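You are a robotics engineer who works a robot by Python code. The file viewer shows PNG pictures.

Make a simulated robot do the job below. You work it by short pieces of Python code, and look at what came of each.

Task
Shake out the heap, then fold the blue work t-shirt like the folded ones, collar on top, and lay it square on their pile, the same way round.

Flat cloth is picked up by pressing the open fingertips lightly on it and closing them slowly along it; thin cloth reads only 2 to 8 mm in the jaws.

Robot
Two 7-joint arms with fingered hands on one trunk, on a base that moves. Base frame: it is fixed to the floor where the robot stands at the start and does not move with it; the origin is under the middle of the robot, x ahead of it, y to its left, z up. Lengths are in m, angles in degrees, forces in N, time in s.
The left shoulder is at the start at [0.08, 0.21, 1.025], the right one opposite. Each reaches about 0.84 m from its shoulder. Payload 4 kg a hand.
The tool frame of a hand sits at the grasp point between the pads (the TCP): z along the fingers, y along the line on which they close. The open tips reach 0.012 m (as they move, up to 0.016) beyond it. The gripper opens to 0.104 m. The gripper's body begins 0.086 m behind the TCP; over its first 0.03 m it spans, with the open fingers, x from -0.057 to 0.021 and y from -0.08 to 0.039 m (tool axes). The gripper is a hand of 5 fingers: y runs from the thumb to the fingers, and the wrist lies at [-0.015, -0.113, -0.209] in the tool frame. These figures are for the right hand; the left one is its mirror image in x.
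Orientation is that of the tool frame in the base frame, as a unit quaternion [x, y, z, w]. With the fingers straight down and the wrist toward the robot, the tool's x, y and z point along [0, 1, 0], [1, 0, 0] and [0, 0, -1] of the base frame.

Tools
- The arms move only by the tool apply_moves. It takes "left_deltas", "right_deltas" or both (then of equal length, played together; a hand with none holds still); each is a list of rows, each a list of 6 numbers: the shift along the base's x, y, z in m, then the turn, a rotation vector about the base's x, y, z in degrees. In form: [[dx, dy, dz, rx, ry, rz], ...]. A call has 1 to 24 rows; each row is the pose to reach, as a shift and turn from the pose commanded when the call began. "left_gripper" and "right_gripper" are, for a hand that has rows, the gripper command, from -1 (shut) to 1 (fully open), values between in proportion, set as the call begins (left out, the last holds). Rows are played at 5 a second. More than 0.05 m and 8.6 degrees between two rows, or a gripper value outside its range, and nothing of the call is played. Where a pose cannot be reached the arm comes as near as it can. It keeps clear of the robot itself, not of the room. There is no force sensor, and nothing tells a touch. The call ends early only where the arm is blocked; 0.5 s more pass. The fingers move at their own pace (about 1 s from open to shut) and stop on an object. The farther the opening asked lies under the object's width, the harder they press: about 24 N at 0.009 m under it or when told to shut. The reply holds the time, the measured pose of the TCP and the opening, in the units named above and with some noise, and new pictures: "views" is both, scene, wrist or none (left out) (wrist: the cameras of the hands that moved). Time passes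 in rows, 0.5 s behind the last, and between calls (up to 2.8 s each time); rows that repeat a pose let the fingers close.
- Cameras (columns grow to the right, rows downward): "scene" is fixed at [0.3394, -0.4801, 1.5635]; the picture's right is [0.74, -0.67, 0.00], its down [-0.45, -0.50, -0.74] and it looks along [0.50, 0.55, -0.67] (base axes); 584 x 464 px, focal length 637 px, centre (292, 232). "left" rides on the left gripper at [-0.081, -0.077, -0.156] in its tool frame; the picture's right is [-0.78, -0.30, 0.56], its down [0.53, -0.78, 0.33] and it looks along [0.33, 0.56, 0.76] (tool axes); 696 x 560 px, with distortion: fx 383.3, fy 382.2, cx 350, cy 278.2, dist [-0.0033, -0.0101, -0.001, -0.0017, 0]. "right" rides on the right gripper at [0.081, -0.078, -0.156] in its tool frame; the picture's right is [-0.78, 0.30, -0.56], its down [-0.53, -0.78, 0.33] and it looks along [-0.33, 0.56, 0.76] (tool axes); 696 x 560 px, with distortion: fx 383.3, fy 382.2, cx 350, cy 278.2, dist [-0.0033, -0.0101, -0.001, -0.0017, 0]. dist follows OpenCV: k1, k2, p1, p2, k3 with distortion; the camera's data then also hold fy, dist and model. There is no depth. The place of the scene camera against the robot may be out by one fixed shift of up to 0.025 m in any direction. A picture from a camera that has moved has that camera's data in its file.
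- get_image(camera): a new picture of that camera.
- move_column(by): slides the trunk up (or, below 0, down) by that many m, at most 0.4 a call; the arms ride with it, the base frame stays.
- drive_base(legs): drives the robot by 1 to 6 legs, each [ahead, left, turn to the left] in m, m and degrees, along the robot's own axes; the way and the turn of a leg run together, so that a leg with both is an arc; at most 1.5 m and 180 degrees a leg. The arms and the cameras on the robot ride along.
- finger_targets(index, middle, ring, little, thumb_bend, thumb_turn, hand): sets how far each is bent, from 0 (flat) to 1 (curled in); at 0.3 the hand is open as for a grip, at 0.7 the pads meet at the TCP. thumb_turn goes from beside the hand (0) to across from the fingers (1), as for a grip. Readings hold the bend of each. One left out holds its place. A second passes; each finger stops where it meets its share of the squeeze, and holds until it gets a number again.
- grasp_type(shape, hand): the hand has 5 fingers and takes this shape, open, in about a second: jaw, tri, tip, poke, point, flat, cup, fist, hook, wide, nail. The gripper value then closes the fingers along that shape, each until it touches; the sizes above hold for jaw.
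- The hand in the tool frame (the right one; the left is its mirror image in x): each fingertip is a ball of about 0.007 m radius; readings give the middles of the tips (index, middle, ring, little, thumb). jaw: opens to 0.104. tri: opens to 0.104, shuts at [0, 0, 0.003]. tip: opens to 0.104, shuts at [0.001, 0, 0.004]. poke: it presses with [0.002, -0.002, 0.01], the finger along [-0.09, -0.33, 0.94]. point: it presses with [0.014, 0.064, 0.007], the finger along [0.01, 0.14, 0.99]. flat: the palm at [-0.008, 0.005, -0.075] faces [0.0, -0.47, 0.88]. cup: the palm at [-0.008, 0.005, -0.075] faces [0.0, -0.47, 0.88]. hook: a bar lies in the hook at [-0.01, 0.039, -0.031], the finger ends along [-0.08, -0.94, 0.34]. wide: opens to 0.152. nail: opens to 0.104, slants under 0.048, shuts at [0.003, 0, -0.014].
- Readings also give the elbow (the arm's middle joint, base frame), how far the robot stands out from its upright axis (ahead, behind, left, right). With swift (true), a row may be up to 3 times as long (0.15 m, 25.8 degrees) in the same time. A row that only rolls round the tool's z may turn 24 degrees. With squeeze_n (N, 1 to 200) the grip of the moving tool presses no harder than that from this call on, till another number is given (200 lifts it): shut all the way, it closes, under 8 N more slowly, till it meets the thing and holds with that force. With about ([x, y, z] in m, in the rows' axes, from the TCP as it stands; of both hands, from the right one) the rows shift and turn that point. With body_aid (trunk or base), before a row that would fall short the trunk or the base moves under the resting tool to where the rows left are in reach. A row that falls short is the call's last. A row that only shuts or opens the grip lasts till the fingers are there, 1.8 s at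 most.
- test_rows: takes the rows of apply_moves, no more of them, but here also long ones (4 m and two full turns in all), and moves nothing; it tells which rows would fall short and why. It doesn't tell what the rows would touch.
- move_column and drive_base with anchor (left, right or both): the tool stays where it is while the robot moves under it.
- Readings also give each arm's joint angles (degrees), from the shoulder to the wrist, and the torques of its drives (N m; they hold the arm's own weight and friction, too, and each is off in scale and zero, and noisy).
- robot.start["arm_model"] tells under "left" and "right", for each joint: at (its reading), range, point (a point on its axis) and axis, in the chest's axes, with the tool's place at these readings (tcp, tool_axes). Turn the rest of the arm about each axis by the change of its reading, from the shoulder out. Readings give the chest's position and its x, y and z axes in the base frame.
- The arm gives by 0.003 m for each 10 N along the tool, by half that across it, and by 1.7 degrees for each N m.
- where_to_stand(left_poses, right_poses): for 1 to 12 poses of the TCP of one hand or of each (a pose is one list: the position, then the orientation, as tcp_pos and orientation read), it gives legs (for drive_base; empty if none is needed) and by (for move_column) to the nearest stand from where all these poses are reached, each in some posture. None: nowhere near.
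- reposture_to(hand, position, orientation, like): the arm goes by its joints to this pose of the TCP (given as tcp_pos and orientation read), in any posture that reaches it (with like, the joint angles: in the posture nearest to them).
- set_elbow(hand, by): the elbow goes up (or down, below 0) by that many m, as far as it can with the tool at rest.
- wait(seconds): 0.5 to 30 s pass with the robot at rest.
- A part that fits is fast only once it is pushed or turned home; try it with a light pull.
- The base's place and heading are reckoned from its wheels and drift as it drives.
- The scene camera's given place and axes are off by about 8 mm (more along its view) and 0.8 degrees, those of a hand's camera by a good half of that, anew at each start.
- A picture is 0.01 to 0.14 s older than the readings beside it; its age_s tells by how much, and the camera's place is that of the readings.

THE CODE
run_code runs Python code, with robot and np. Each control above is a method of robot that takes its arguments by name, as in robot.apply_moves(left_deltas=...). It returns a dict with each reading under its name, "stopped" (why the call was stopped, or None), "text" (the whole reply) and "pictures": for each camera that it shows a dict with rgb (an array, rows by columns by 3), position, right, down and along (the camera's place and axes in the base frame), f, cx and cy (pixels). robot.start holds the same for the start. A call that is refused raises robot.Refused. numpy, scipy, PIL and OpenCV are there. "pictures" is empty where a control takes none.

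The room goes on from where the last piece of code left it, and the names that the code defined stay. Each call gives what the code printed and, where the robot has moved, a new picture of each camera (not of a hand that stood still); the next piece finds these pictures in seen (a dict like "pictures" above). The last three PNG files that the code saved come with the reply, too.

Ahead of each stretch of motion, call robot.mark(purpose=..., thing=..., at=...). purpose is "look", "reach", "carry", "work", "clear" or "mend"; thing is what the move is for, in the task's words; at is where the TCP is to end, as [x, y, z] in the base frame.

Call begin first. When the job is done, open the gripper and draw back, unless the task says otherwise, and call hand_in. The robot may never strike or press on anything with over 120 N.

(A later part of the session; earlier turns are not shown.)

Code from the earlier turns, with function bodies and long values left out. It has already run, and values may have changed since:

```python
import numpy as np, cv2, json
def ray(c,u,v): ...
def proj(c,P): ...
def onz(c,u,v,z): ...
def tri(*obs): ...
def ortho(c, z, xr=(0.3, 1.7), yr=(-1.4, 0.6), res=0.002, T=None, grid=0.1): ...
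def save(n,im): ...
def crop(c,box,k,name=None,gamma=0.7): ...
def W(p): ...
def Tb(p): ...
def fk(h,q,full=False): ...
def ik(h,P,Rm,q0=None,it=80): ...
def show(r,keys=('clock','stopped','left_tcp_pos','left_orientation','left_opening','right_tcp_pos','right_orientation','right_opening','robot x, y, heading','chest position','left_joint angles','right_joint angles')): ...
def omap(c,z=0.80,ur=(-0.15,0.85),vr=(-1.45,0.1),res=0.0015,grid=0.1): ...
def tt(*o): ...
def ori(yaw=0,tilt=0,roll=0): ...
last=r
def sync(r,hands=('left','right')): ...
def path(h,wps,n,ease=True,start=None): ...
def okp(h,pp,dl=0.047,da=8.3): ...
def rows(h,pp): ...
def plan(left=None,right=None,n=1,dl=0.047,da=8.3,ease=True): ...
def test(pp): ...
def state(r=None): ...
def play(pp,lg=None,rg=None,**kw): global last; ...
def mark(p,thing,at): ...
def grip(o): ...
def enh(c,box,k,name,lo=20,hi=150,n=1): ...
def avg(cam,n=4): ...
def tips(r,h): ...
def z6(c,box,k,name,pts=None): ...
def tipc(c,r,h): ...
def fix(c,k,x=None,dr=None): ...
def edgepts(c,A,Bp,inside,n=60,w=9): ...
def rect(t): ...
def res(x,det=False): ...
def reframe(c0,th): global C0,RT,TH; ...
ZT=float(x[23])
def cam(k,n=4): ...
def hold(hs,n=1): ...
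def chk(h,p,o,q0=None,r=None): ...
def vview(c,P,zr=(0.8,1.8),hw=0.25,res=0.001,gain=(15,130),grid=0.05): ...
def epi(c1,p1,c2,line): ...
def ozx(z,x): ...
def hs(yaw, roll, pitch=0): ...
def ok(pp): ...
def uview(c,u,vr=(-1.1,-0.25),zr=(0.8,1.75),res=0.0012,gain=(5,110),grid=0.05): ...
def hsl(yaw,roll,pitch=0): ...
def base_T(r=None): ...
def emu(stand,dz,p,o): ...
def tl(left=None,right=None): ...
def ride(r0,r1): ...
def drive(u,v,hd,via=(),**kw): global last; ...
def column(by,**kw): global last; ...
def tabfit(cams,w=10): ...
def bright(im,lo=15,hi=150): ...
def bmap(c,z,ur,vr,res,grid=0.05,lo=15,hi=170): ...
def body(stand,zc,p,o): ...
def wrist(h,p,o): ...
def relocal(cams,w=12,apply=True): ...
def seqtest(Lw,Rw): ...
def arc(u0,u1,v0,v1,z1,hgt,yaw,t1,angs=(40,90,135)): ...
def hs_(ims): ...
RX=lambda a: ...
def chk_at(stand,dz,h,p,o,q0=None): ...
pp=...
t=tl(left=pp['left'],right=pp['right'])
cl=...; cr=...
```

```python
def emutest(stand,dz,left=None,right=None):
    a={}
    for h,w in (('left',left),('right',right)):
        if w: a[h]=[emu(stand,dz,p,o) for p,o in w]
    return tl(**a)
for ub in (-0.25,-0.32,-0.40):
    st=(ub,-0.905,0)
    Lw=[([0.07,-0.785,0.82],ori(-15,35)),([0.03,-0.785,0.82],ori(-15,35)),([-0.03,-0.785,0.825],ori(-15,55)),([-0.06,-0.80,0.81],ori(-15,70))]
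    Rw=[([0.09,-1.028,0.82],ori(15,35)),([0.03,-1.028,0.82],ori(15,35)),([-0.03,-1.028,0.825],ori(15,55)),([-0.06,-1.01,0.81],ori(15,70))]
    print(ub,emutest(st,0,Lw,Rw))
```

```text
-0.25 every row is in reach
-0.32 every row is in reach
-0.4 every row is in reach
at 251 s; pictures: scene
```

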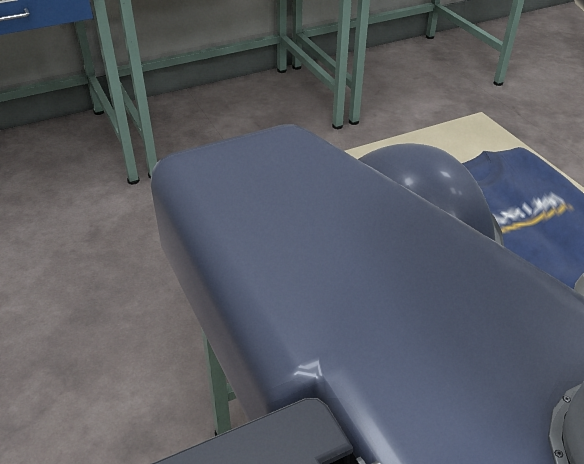

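```python
u0,v0,h0=base_T();print(u0,v0,h0)
mark('work','top half of the blue work t-shirt',[0.07,-0.785,0.82])
drive(u0-0.19,v0-0.010,h0);state()
pp=plan(left=[([0.135,-0.781,0.885],ori(-15,35))],right=[([0.148,-1.020,0.885],ori(15,35))],n=8)
t=tl(left=pp['left'],right=pp['right']);print(len(pp['left']),t)
if 'every row' in t:
    play(pp);state();print(last['left_fingertips'],last['right_fingertips'],Tb(last['left_elbow']),Tb(last['right_elbow']))
    cr=cam('right',6);cl=cam('left',6)
    enh(cr,(0,0,696,560),1.5,'r.png',hi=200);enh(cl,(0,0,696,560),1.5,'l.png',hi=200)
```

```text
-0.06923115267617805 -0.8909858536825902 0.5064614921018542
base [-0.259 -0.902  0.706] None
left tcp [ 0.2555 -0.7859  1.0052] cmd [ 0.2555 -0.7859  1.0052] open 0.0 q [-67.3, 87.7, 107.0, 122.3, -8.8, -68.8, -95.7]
right tcp [ 0.2556 -1.0043  1.0051] cmd [ 0.2556 -1.0043  1.0051] open 0.0 q [20.0, 14.4, -32.4, 122.7, 5.9, -67.3, 3.5]
chest [-0.2574 -0.9031  1.2011] clock 253.0 stopped None
8 every row is in reach
left tcp [ 0.1354 -0.7815  0.8858] cmd [ 0.135 -0.781  0.885] open 0.0 q [-43.0, -36.6, 17.3, 125.5, -25.1, -22.2, 37.6]
right tcp [ 0.1481 -1.0198  0.8847] cmd [ 0.148 -1.02   0.885] open 0.0 q [11.6, -32.3, -12.1, 124.6, 30.2, -26.6, -38.7]
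chest [-0.2588 -0.902   1.201 ] clock 257.9 stopped None
[[-0.0063, 0.0008, 0.0046], [0.008, -0.0009, 0.0028], [0.0269, 0.0, -0.0001], [0.0435, 0.0012, -0.0127], [-0.0006, -0.0098, 0.0012]] [[0.0064, 0.0025, 0.0043], [-0.0132, 0.0004, 0.0039], [-0.0288, -0.0011, 0.0001], [-0.043, 0.0014, -0.0126], [-0.0007, -0.006, 0.002]] [-0.329  -0.5645  0.972 ] [-0.3526 -1.0813  0.958 ]
at 258 s; pictures: scene, right, left, r.png, l.png
```

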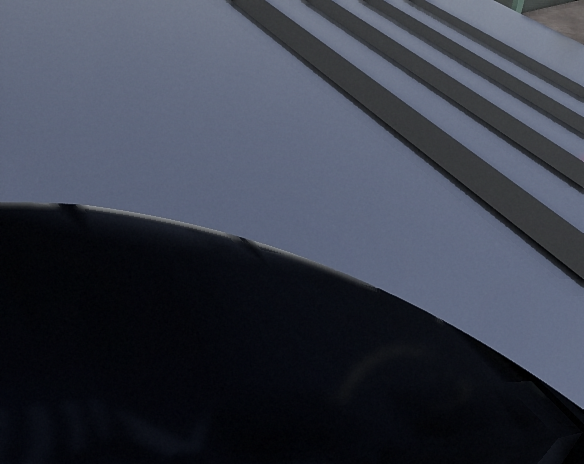

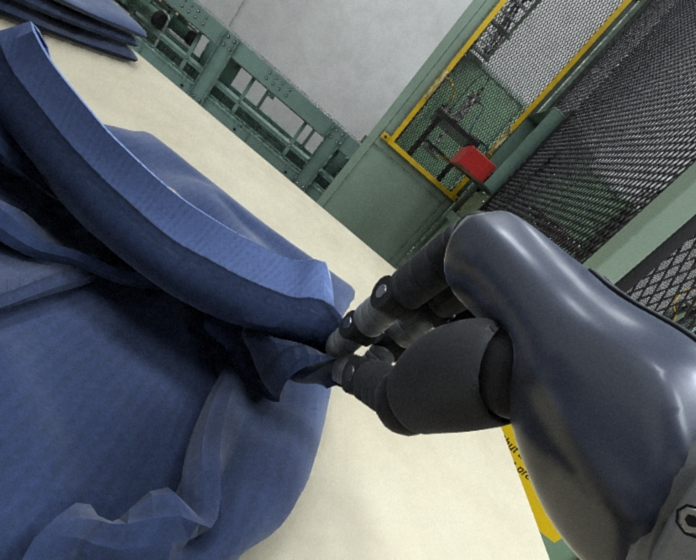

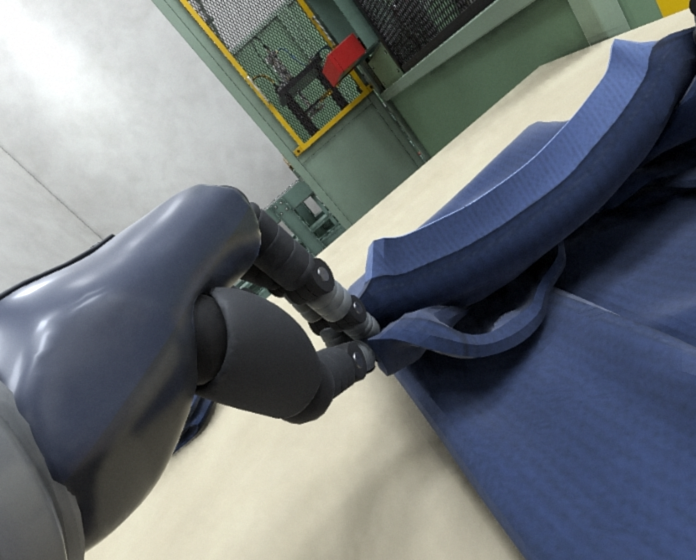

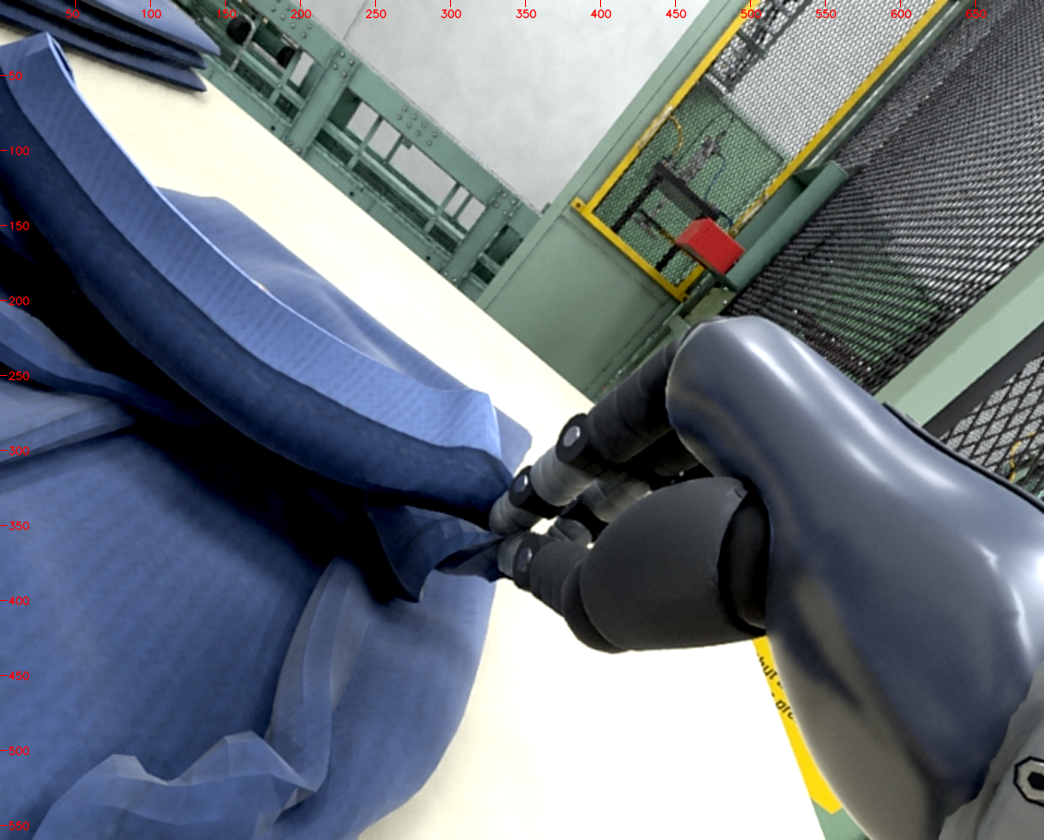

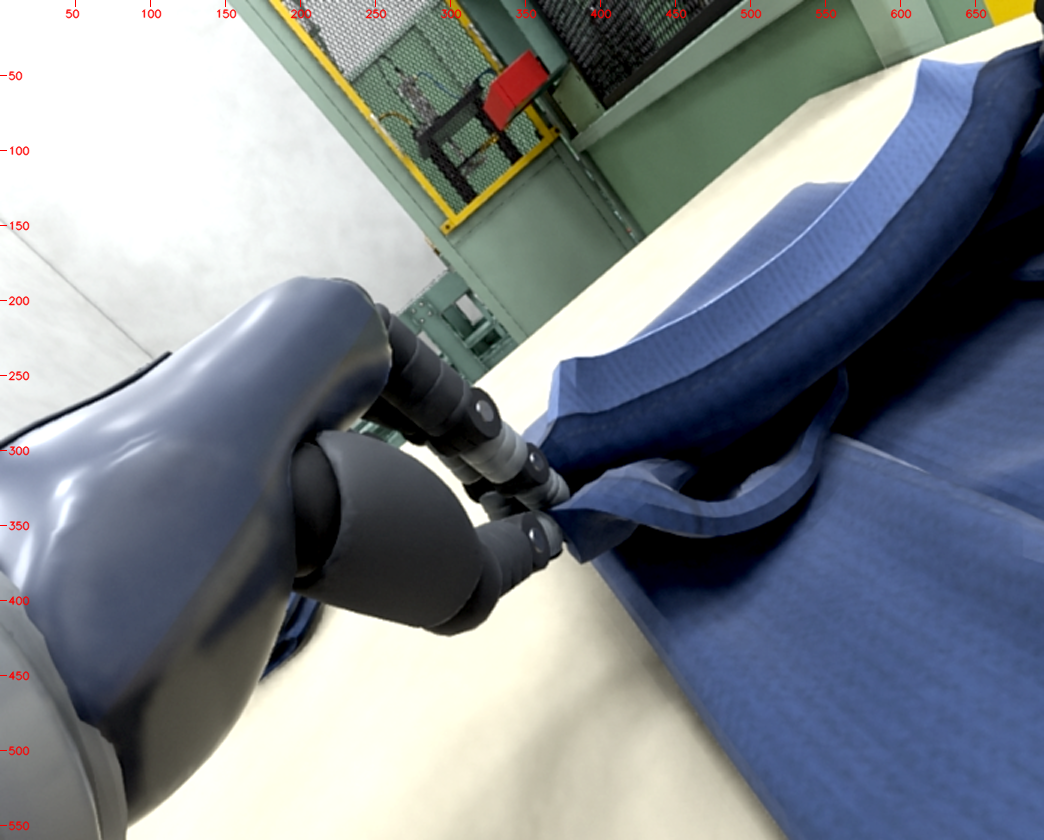

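```python
state()
cr=cam('right',6);cl=cam('left',6)
for n_,a,b in [('ltip',(374,240),(31,22)),('rtip',(613,39),(325,262)),('lbase',(367,282),(0,36)),('rbase',(655,43),(333,303)),('foldR',(537,122),(353,292))]:
    print(n_,tt((cl,*a),(cr,*b)))
relocal([cl,cr],apply=False)
save('m.png',hs_([bmap(c,0.806,(-0.02,0.45),(-1.1,-0.7),0.0007,0.05,lo=10,hi=180) for c in (cl,cr)]))
print(Tb(cl['position']),Tb(cr['position']))
```

```text
left tcp [ 0.1354 -0.7815  0.8858] cmd [ 0.135 -0.781  0.885] open 0.0 q [-43.0, -36.6, 17.3, 125.5, -25.1, -22.2, 37.6]
right tcp [ 0.1481 -1.0198  0.8847] cmd [ 0.148 -1.02   0.885] open 0.0 q [11.6, -32.3, -12.1, 124.6, 30.2, -26.6, -38.7]
chest [-0.2588 -0.902   1.201 ] clock 257.9 stopped None
ltip (array([ 0.15  , -0.8205,  0.9114]), [0.0005, 0.0005])
rtip (array([ 0.172 , -0.9804,  0.9054]), [0.0006, 0.0006])
lbase (array([ 0.1563, -0.804 ,  0.8948]), [0.0005, 0.0005])
rbase (array([ 0.1702, -0.9975,  0.8905]), [0.0001, 0.0001])
foldR (array([ 0.3537, -1.0248,  0.8392]), [0.0008, 0.0008])
table shift du,dv (at u .3, v -.9), deg: [ 0.0086 -0.0006] 1.23 n 118 rms 0.0055
[-0.0301 -0.8169  0.9625] [-0.0154 -0.9776  0.9672]
at 259 s; pictures: m.png
```

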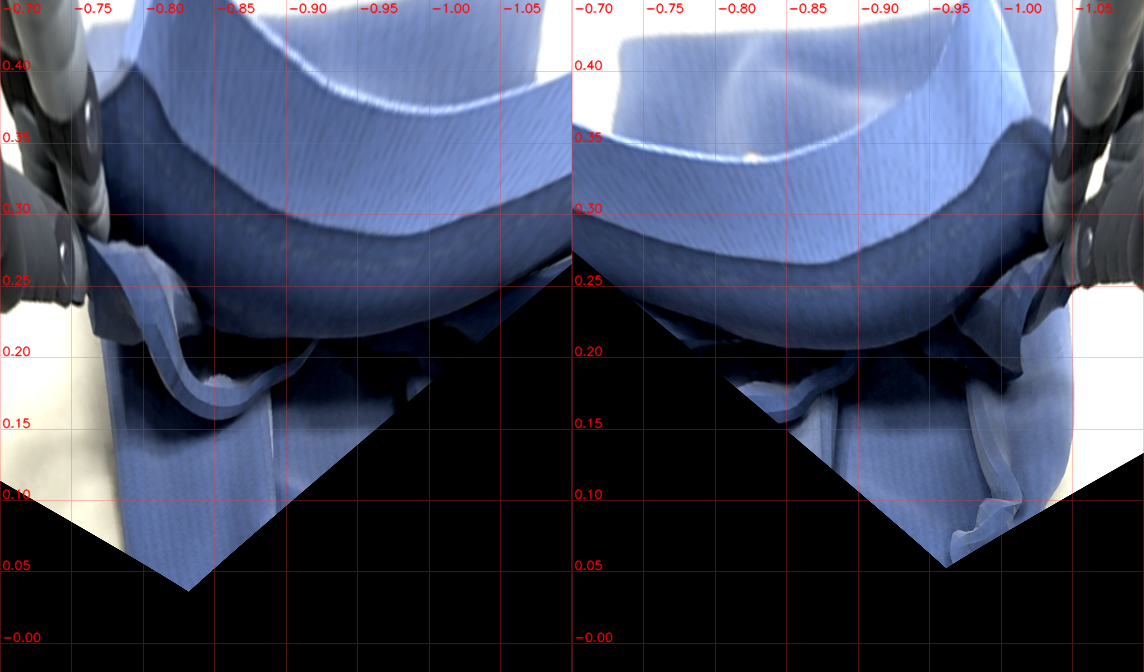

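```python
pp=plan(left=[([0.072,-0.790,0.838],ori(-15,35))],right=[([0.090,-1.022,0.840],ori(15,35))],n=5)
t=tl(left=pp['left'],right=pp['right']);print(len(pp['left']),t)
if 'every row' in t:
    play(pp);state();print(last['left_fingertips'],last['right_fingertips'],Tb(last['left_elbow']),Tb(last['right_elbow']))
    cr=cam('right',6);cl=cam('left',6)
    enh(cr,(0,0,696,560),1.5,'r.png',hi=200);enh(cl,(0,0,696,560),1.5,'l.png',hi=200)
    save('m.png',hs_([bmap(c,0.803,(-0.04,0.25),(-1.1,-0.7),0.0007,0.05,lo=10,hi=180) for c in (cl,cr)]))
```

```text
5 every row is in reach
left tcp [ 0.0721 -0.7893  0.8377] cmd [ 0.072 -0.79   0.838] open 0.0 q [-12.2, -47.8, -4.2, 120.3, -43.7, -0.6, 40.7]
right tcp [ 0.0894 -1.0225  0.8405] cmd [ 0.09  -1.022  0.84 ] open 0.0 q [-9.2, -45.3, -2.1, 120.5, 43.5, -4.5, -46.3]
chest [-0.2595 -0.9021  1.201 ] clock 261.1 stopped None
[[-0.0063, 0.0008, 0.0046], [0.008, -0.0009, 0.0028], [0.0269, 0.0, -0.0001], [0.0435, 0.0012, -0.0127], [-0.0006, -0.0098, 0.0012]] [[0.0064, 0.0025, 0.0043], [-0.0132, 0.0004, 0.0039], [-0.0288, -0.0011, 0.0001], [-0.043, 0.0014, -0.0126], [-0.0007, -0.006, 0.002]] [-0.4123 -0.6424  1.014 ] [-0.4018 -1.151   1.004 ]
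at 261 s; pictures: scene, right, left, r.png, l.png, m.png
```

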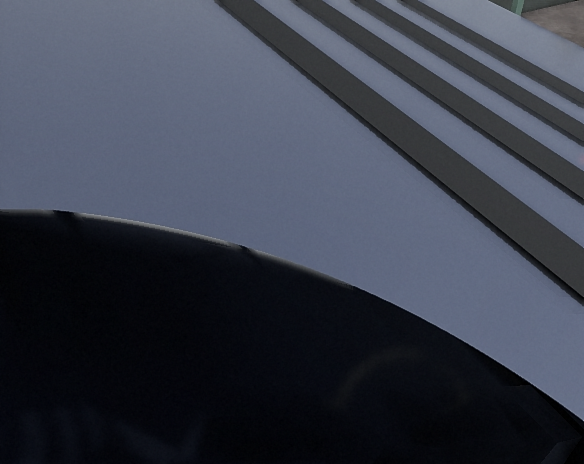

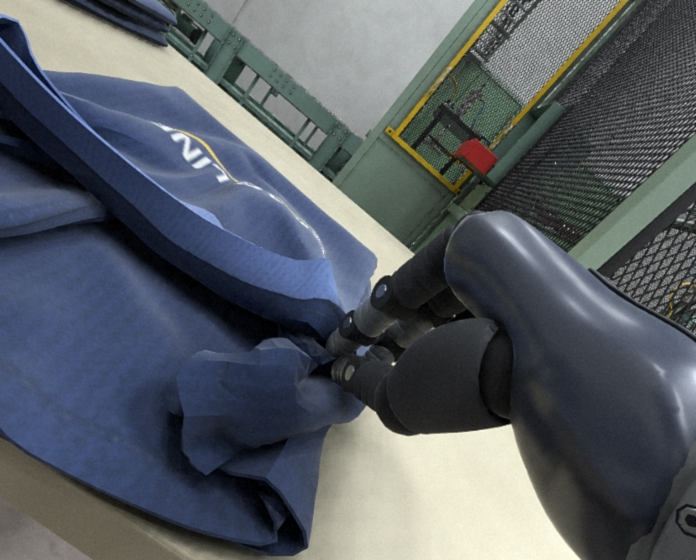

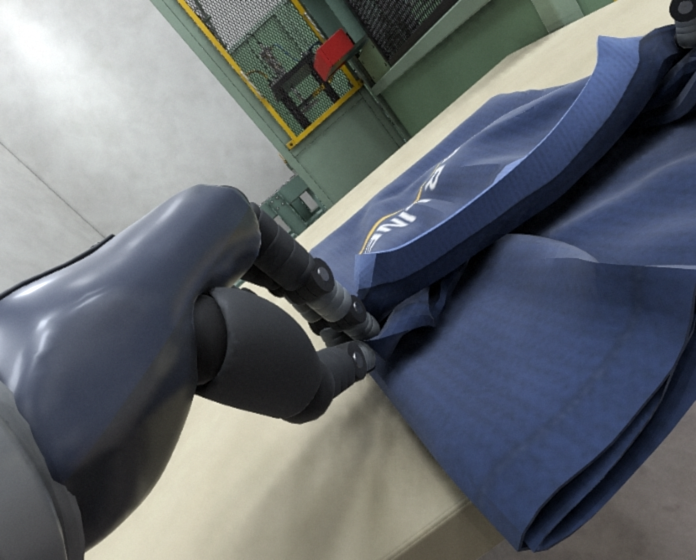

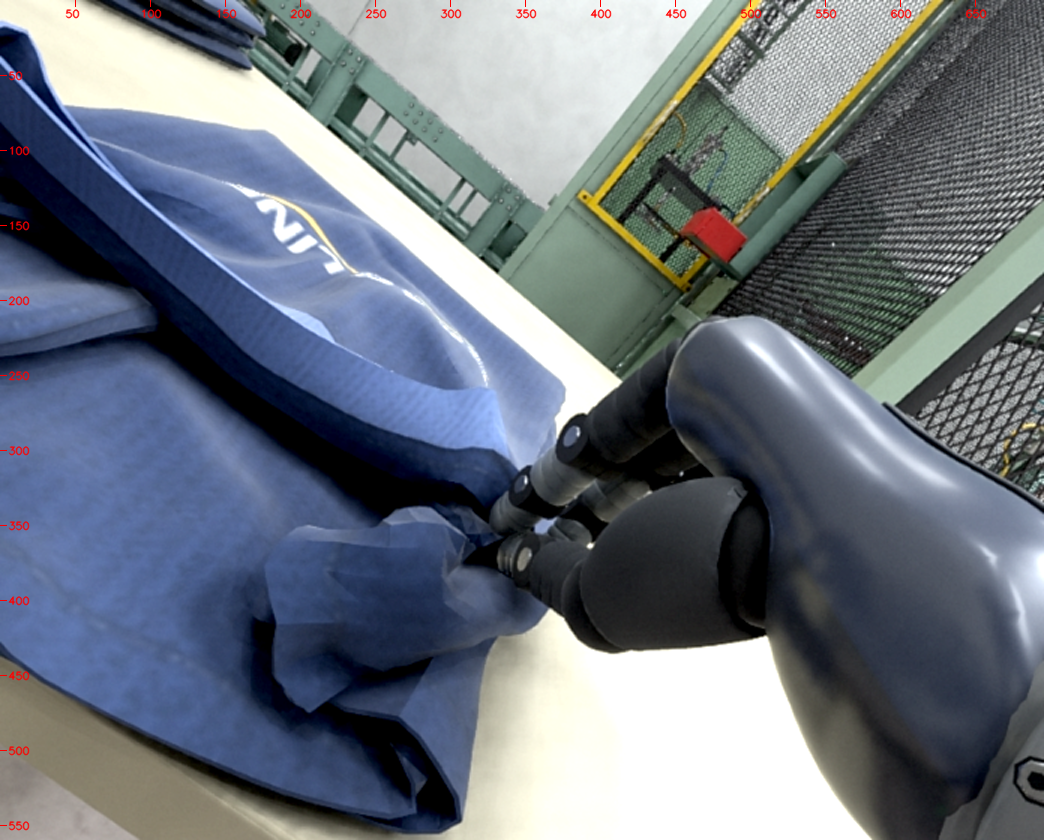

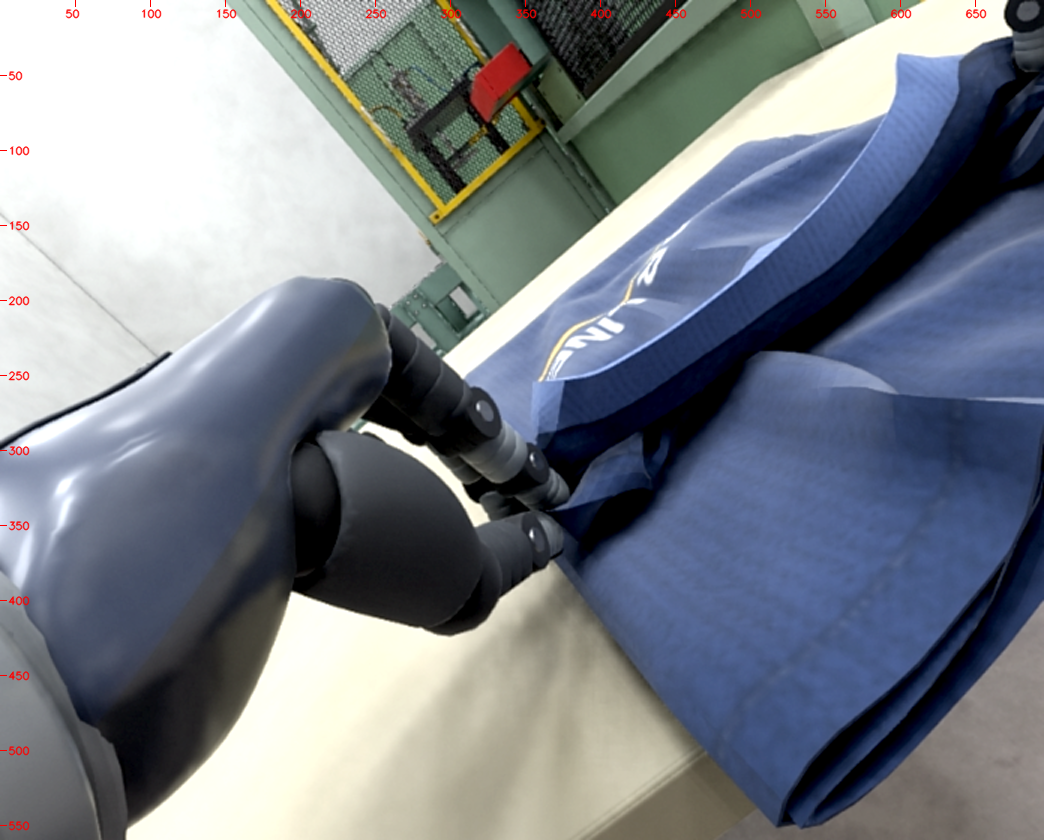

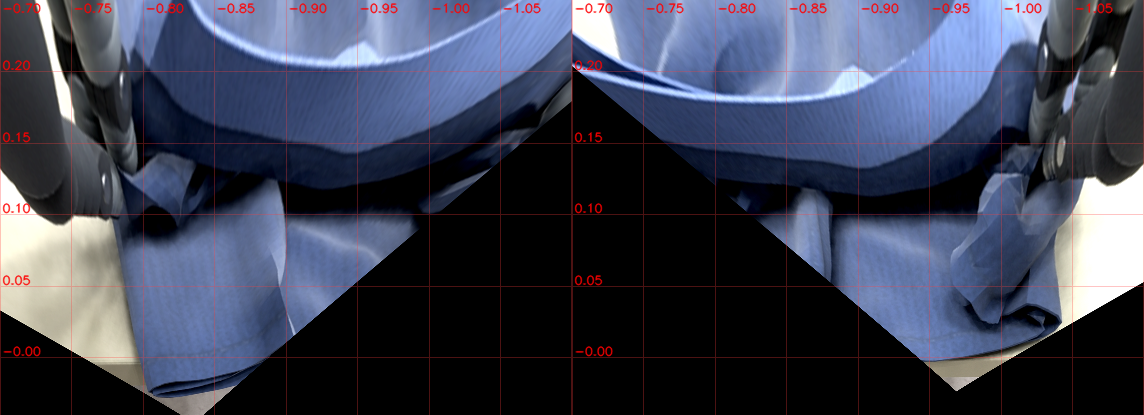

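```python
a=z6(cl,(440,60,620,160),4,None);b=z6(cr,(280,210,400,330),3.3,None);c=z6(cr,(20,50,240,150),4,None)
save('a.png',np.vstack([np.pad(x,((0,0),(0,1200-x.shape[1]),(0,0))) for x in (hs_([a,b]),c)]))
print('foldR',tt((cl,495,95),(cr,372,253)))
for z in (0.815,0.825,0.835):
    print(z,'foldL',Tb(onz(cr,180,87,z)).round(3),'foldR',Tb(onz(cr,374,256,z)).round(3),Tb(onz(cl,495,95,z)).round(3))
for z in (0.80,0.806):
    print(z,'hemL',Tb(onz(cl,520,549,z)).round(3),'hemR',Tb(onz(cr,306,547,z)).round(3),'crease L',[Tb(onz(cl,*p,z)).round(3) for p in ((470,500),(420,438),(380,385))],'crease R',[Tb(onz(cr,*p,z)).round(3) for p in ((315,490),(325,435),(362,410))])
print('edge',[Tb(onz(cl,*p,ZT)).round(4) for p in ((468,500),(430,530),(395,558))],[Tb(onz(cr,*p,ZT)).round(4) for p in ((110,505),(190,556))])
# thickness of the top: lower edge of its face
for c_,p in ((cl,(490,547)),(cl,(470,558)),(cr,(5,497)),(cr,(80,550))):
    o=Tb(c_['position']);d=Tb(onz(c_,*p,0.7))-o;print('face',(o+d*(0-o[0])/d[0]).round(3))
```

```text
foldR (array([ 0.3037, -1.0167,  0.838 ]), [0.0001, 0.0001])
0.815 foldL [ 0.42  -0.711  0.815] foldR [ 0.402 -1.031  0.815] [ 0.424 -1.075  0.815]
0.825 foldL [ 0.374 -0.736  0.825] foldR [ 0.357 -1.026  0.825] [ 0.372 -1.05   0.825]
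0.835 foldL [ 0.327 -0.761  0.835] foldR [ 0.312 -1.021  0.835] [ 0.32  -1.024  0.835]
0.8 hemL [-0.022 -0.804  0.8  ] hemR [ 0.027 -1.044  0.8  ] crease L [array([-0.001, -0.797,  0.8  ]), array([ 0.035, -0.79 ,  0.8  ]), array([ 0.084, -0.781,  0.8  ])] crease R [array([ 0.051, -1.041,  0.8  ]), array([ 0.083, -1.039,  0.8  ]), array([ 0.123, -1.058,  0.8  ])]
0.806 hemL [-0.026 -0.805  0.806] hemR [ 0.022 -1.041  0.806] crease L [array([-0.006, -0.799,  0.806]), array([ 0.028, -0.792,  0.806]), array([ 0.075, -0.783,  0.806])] crease R [array([ 0.045, -1.038,  0.806]), array([ 0.076, -1.036,  0.806]), array([ 0.113, -1.054,  0.806])]
edge [array([ 0.0007, -0.7962,  0.798 ]), array([-0.    , -0.7798,  0.798 ]), array([-0.0008, -0.7644,  0.798 ])] [array([ 0.0021, -0.9796,  0.798 ]), array([ 0.0033, -1.0076,  0.798 ])]
face [ 0.    -0.79   0.774]
face [ 0.    -0.782  0.776]
face [ 0.    -0.954  0.777]
face [ 0.    -0.981  0.777]
at 261 s; pictures: a.png
```

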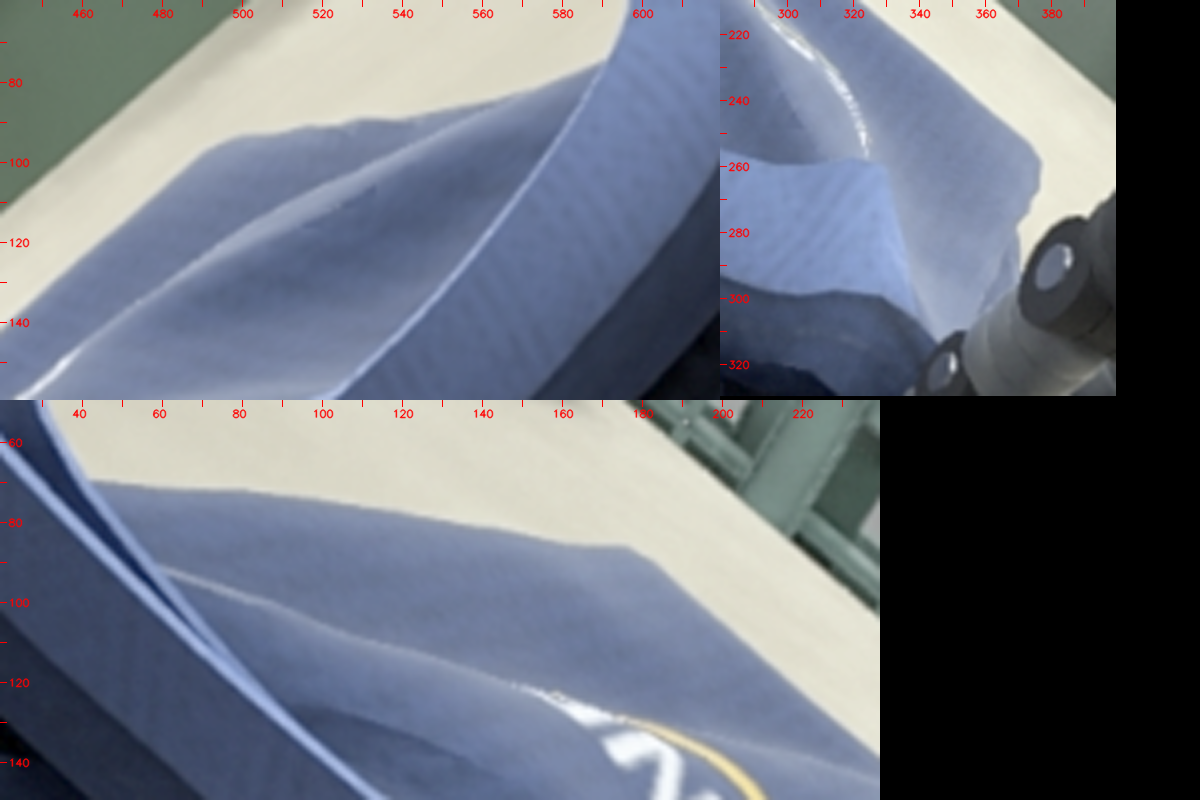

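```python
mark('work','hem of the blue work t-shirt',[0.040,-1.024,0.817])
pp=plan(left=[([0.070,-0.799,0.8175],ori(-15,35))],right=[([0.088,-1.022,0.8175],ori(15,35))],n=3);play(pp);state()
print(last['left_fingertips'],last['right_fingertips'])
pp=plan(left=[([0.066,-0.799,0.8175],ori(-15,35))],right=[([0.040,-1.024,0.8175],ori(15,35))],n=6)
t=tl(left=pp['left'],right=pp['right']);print(t)
if 'every row' in t:
    play(pp);state();print(last['left_fingertips'],last['right_fingertips'])
    cr=cam('right',6);cl=cam('left',6)
    enh(cr,(0,0,696,560),1.5,'r.png',hi=200);enh(cl,(0,0,696,560),1.5,'l.png',hi=200)
    save('m.png',hs_([bmap(c,0.803,(-0.06,0.25),(-1.1,-0.7),0.0007,0.05,lo=10,hi=180) for c in (cl,cr)]))
```

```text
left tcp [ 0.0702 -0.7983  0.82  ] cmd [ 0.07   -0.799   0.8175] open 0.0 q [-5.9, -47.0, -7.6, 116.2, -45.1, 3.5, 38.4]
right tcp [ 0.0876 -1.0228  0.8215] cmd [ 0.088  -1.022   0.8175] open 0.0 q [-14.3, -44.6, -0.6, 116.3, 44.7, 0.8, -45.2]
chest [-0.2605 -0.9022  1.2011] clock 262.1 stopped None
[[-0.0063, 0.0008, 0.0046], [0.008, -0.0009, 0.0028], [0.0269, 0.0, -0.0001], [0.0435, 0.0012, -0.0127], [-0.0006, -0.0098, 0.0012]] [[0.0064, 0.0025, 0.0043], [-0.0132, 0.0004, 0.0039], [-0.0288, -0.0011, 0.0001], [-0.043, 0.0014, -0.0126], [-0.0007, -0.006, 0.002]]
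every row is in reach
left tcp [ 0.0661 -0.799   0.8198] cmd [ 0.066  -0.799   0.8175] open 0.0 q [-4.7, -48.0, -8.1, 116.2, -45.2, 4.8, 37.9]
right tcp [ 0.0405 -1.0246  0.8211] cmd [ 0.04   -1.024   0.8175] open 0.0 q [-22.3, -54.3, -2.5, 117.5, 46.5, 13.3, -44.8]
chest [-0.2601 -0.9024  1.2015] clock 263.8 stopped None
[[-0.0063, 0.0008, 0.0046], [0.008, -0.0009, 0.0028], [0.0269, 0.0, -0.0001], [0.0435, 0.0012, -0.0127], [-0.0006, -0.0098, 0.0012]] [[0.0073, 0.0044, 0.0044], [-0.0132, 0.0004, 0.0039], [-0.0288, -0.0011, 0.0001], [-0.043, 0.0014, -0.0126], [-0.0007, -0.006, 0.002]]
at 264 s; pictures: scene, right, left, r.png, l.png, m.png
```

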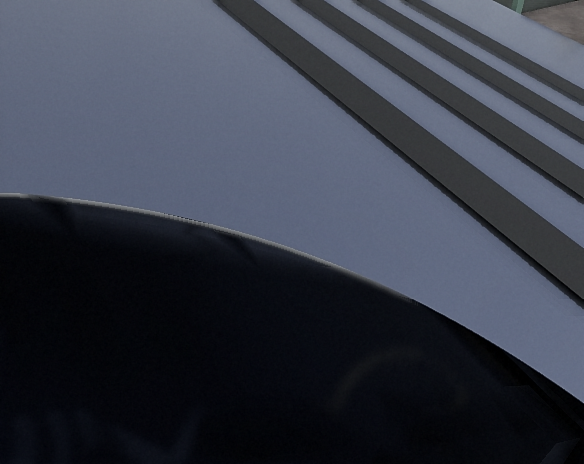

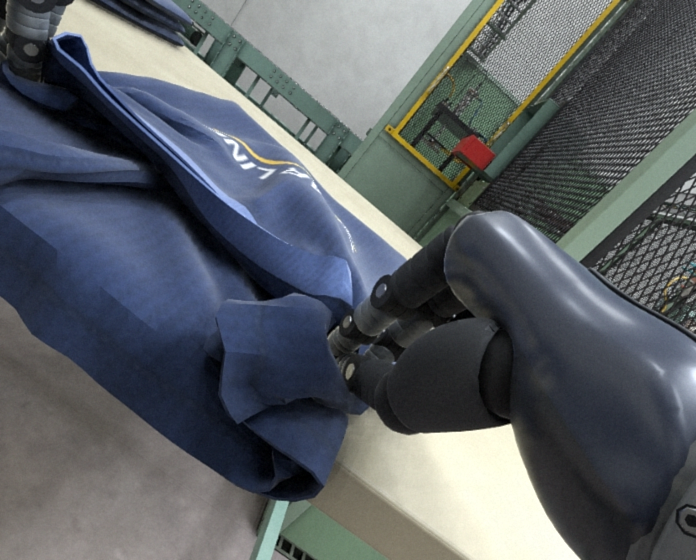

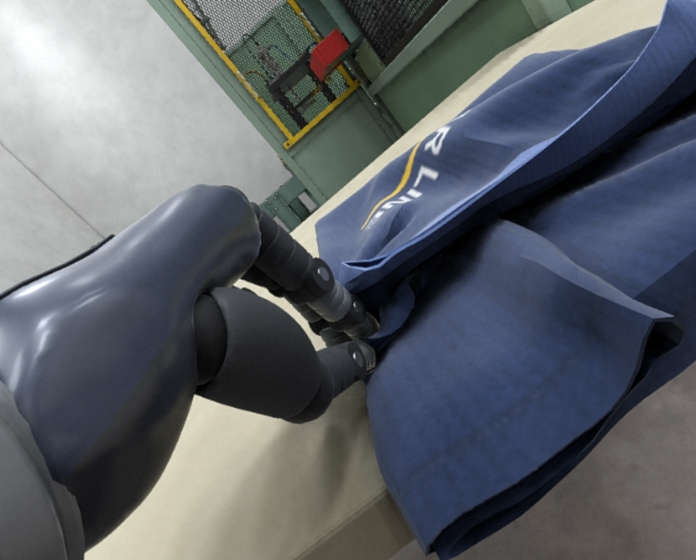

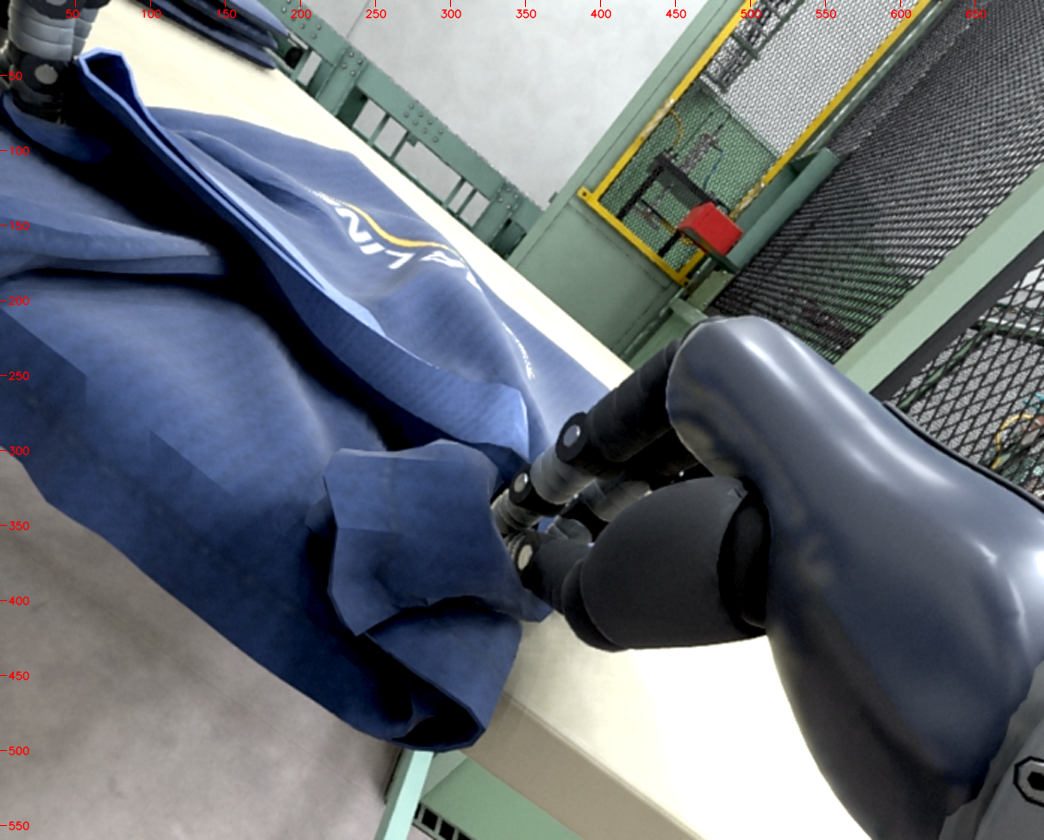

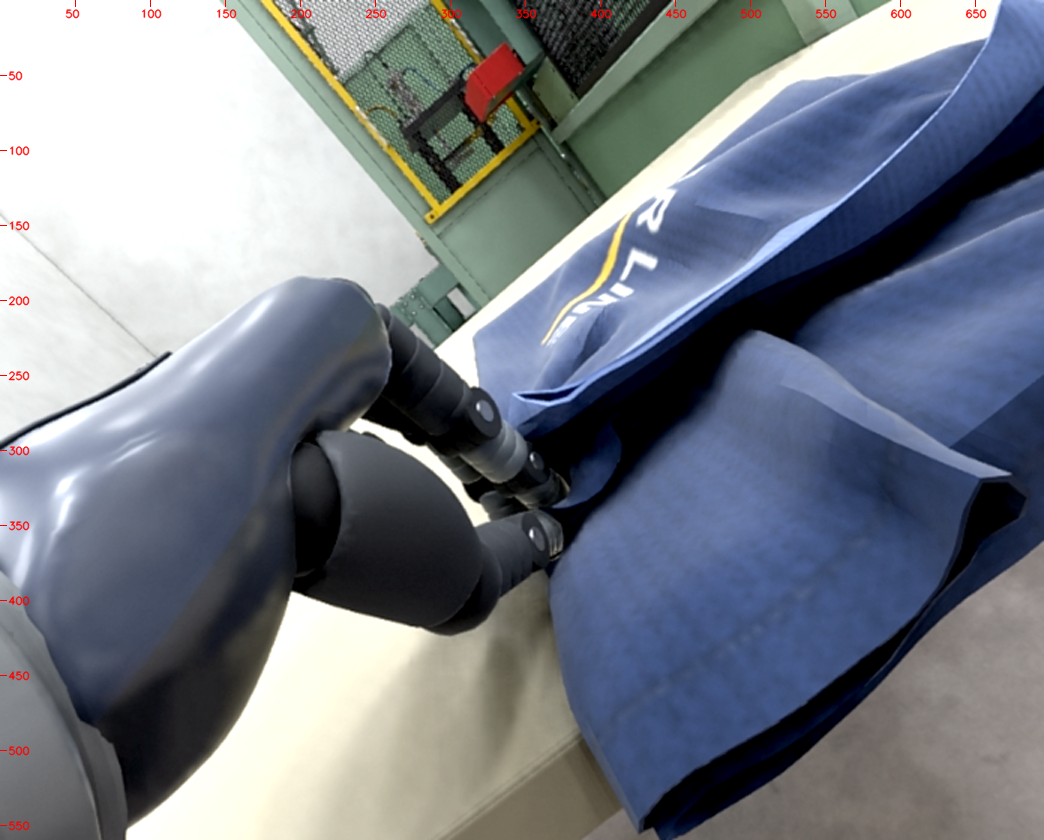

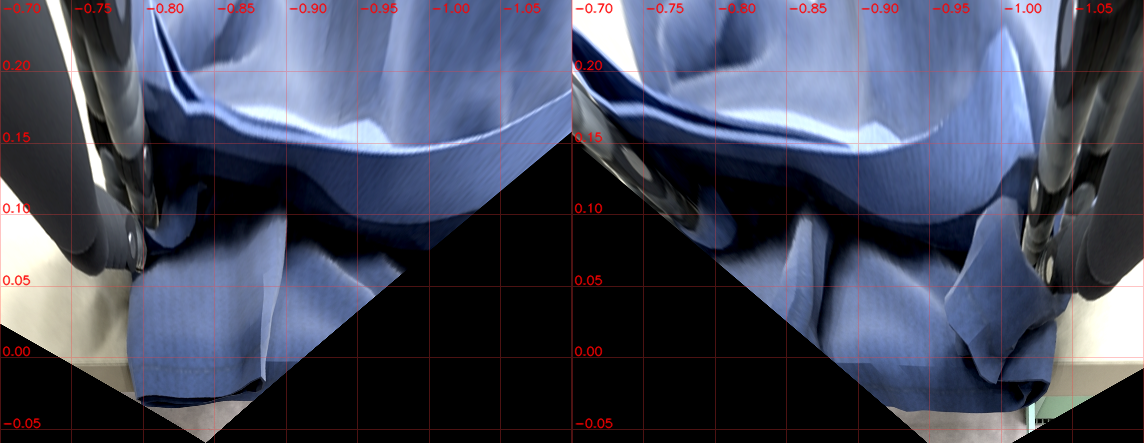

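```python
pp=plan(left=[([0.075,-0.796,0.845],ori(-15,35),0.15),([0.17,-0.790,0.945],ori(-15,33),0.55),([0.30,-0.784,1.075],ori(-15,30),1)],right=[([0.06,-1.025,0.845],ori(15,35),0.15),([0.165,-1.024,0.945],ori(15,33),0.55),([0.30,-1.021,1.075],ori(15,30),1)],n=14)
t=tl(left=pp['left'],right=pp['right']);print(len(pp['left']),t)
if 'every row' in t:
    mark('mend','top half of the blue work t-shirt',[-0.03,-0.795,0.835])
    p1={h:pp[h][:6] for h in pp};p2={h:pp[h][6:] for h in pp}
    play(p1);state();print(last['left_fingertips'],last['right_fingertips'])
    cr=cam('right',4);cl=cam('left',4)
    enh(cr,(0,0,696,560),1.5,'r.png',hi=200);enh(cl,(0,0,696,560),1.5,'l.png',hi=200)
```

```text
14 every row is in reach
left tcp [ 0.132  -0.7912  0.9092] cmd [ 0.132  -0.7919  0.9088] open 0.0 q [-45.6, -34.6, 17.3, 130.2, -23.0, -30.7, 34.6]
right tcp [ 0.1251 -1.0248  0.9093] cmd [ 0.1256 -1.0245  0.9088] open 0.0 q [15.3, -37.4, -13.3, 131.7, 30.1, -31.3, -40.5]
chest [-0.2597 -0.9021  1.201 ] clock 265.9 stopped None
[[-0.0063, 0.0008, 0.0046], [0.0078, -0.0011, 0.004], [0.0269, 0.0, -0.0001], [0.0435, 0.0012, -0.0127], [-0.0006, -0.0098, 0.0012]] [[0.0066, 0.0027, 0.0043], [-0.0132, 0.0004, 0.0039], [-0.0288, -0.0011, 0.0001], [-0.043, 0.0014, -0.0126], [-0.0007, -0.006, 0.002]]
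at 266 s; pictures: scene, right, left, r.png, l.png
```

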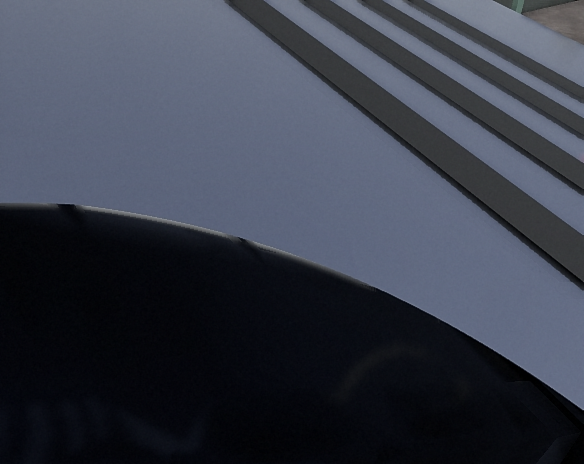

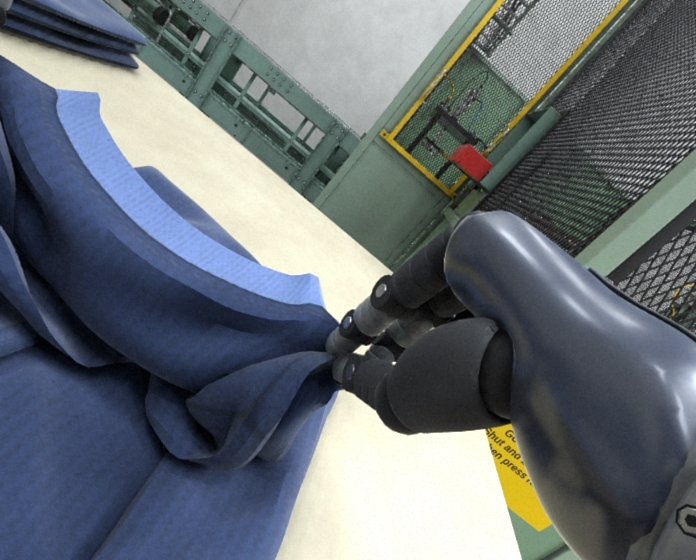

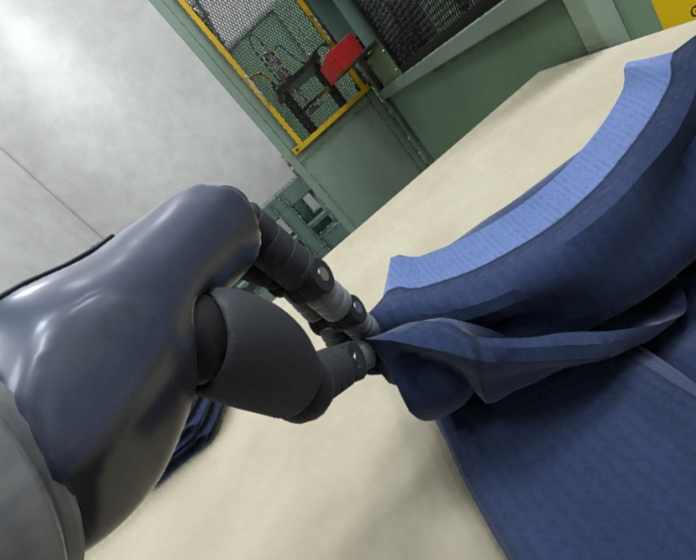

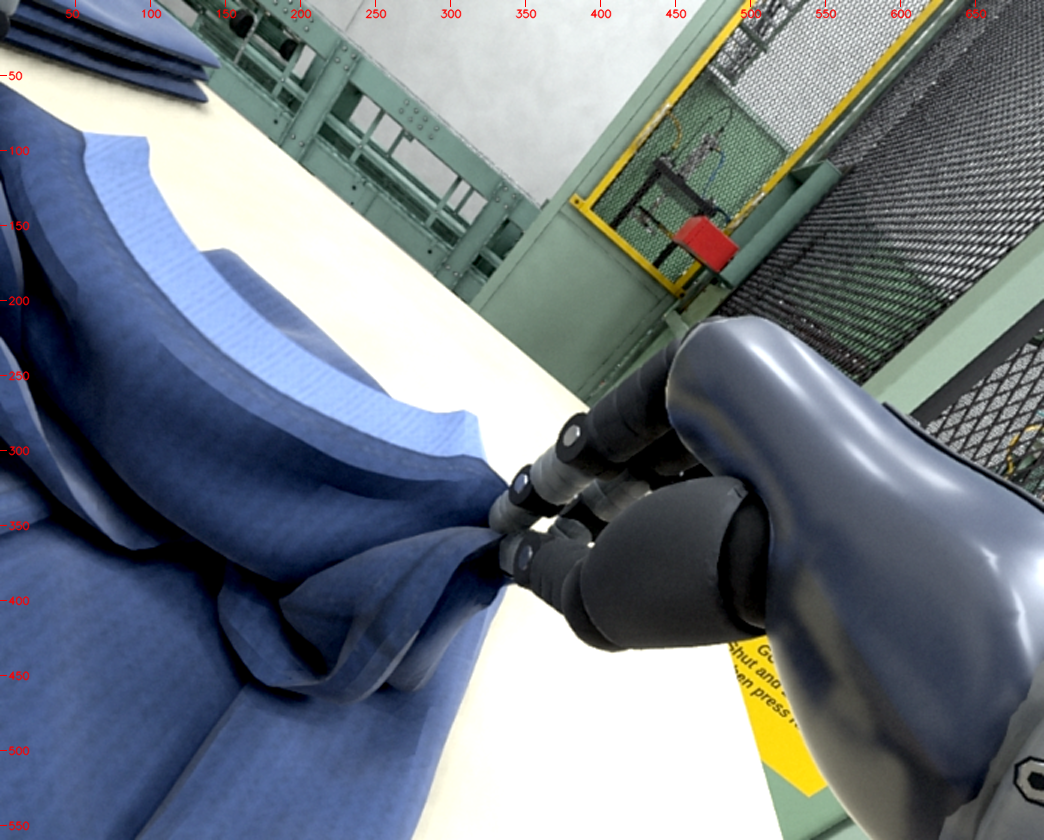

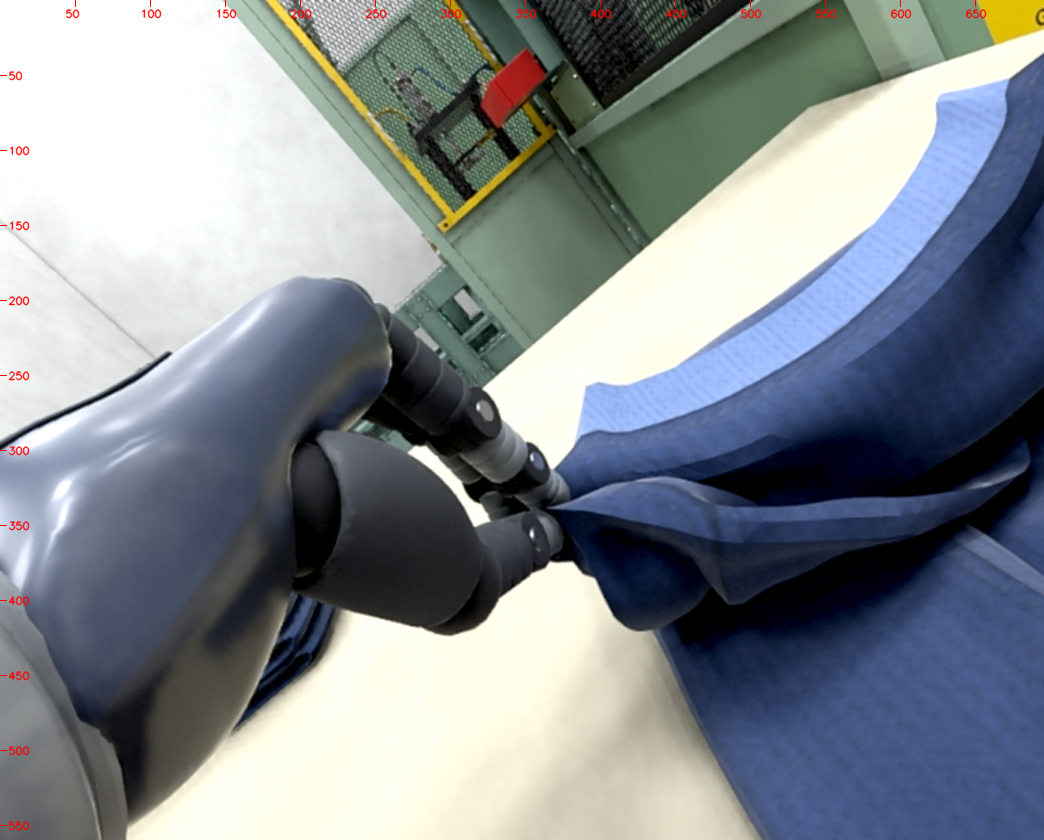

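```python
for z in (0.825,0.835): print(Tb(onz(cr,150,167,z)).round(3))
save('m.png',hs_([bmap(c,0.805,(-0.02,0.45),(-1.1,-0.7),0.0007,0.05,lo=10,hi=180) for c in (cl,cr)]))
for n_,a,b in [('ltip',(391,256),(100,92)),('rtip',(625,63),(312,274))]:
    print(n_,tt((cl,*a),(cr,*b)))
```

```text
[ 0.328 -0.796  0.825]
[ 0.306 -0.807  0.835]
ltip (array([ 0.1732, -0.832 ,  0.9131]), [0.0003, 0.0003])
rtip (array([ 0.1637, -0.9845,  0.9143]), [0.001, 0.001])
at 266 s; pictures: m.png
```

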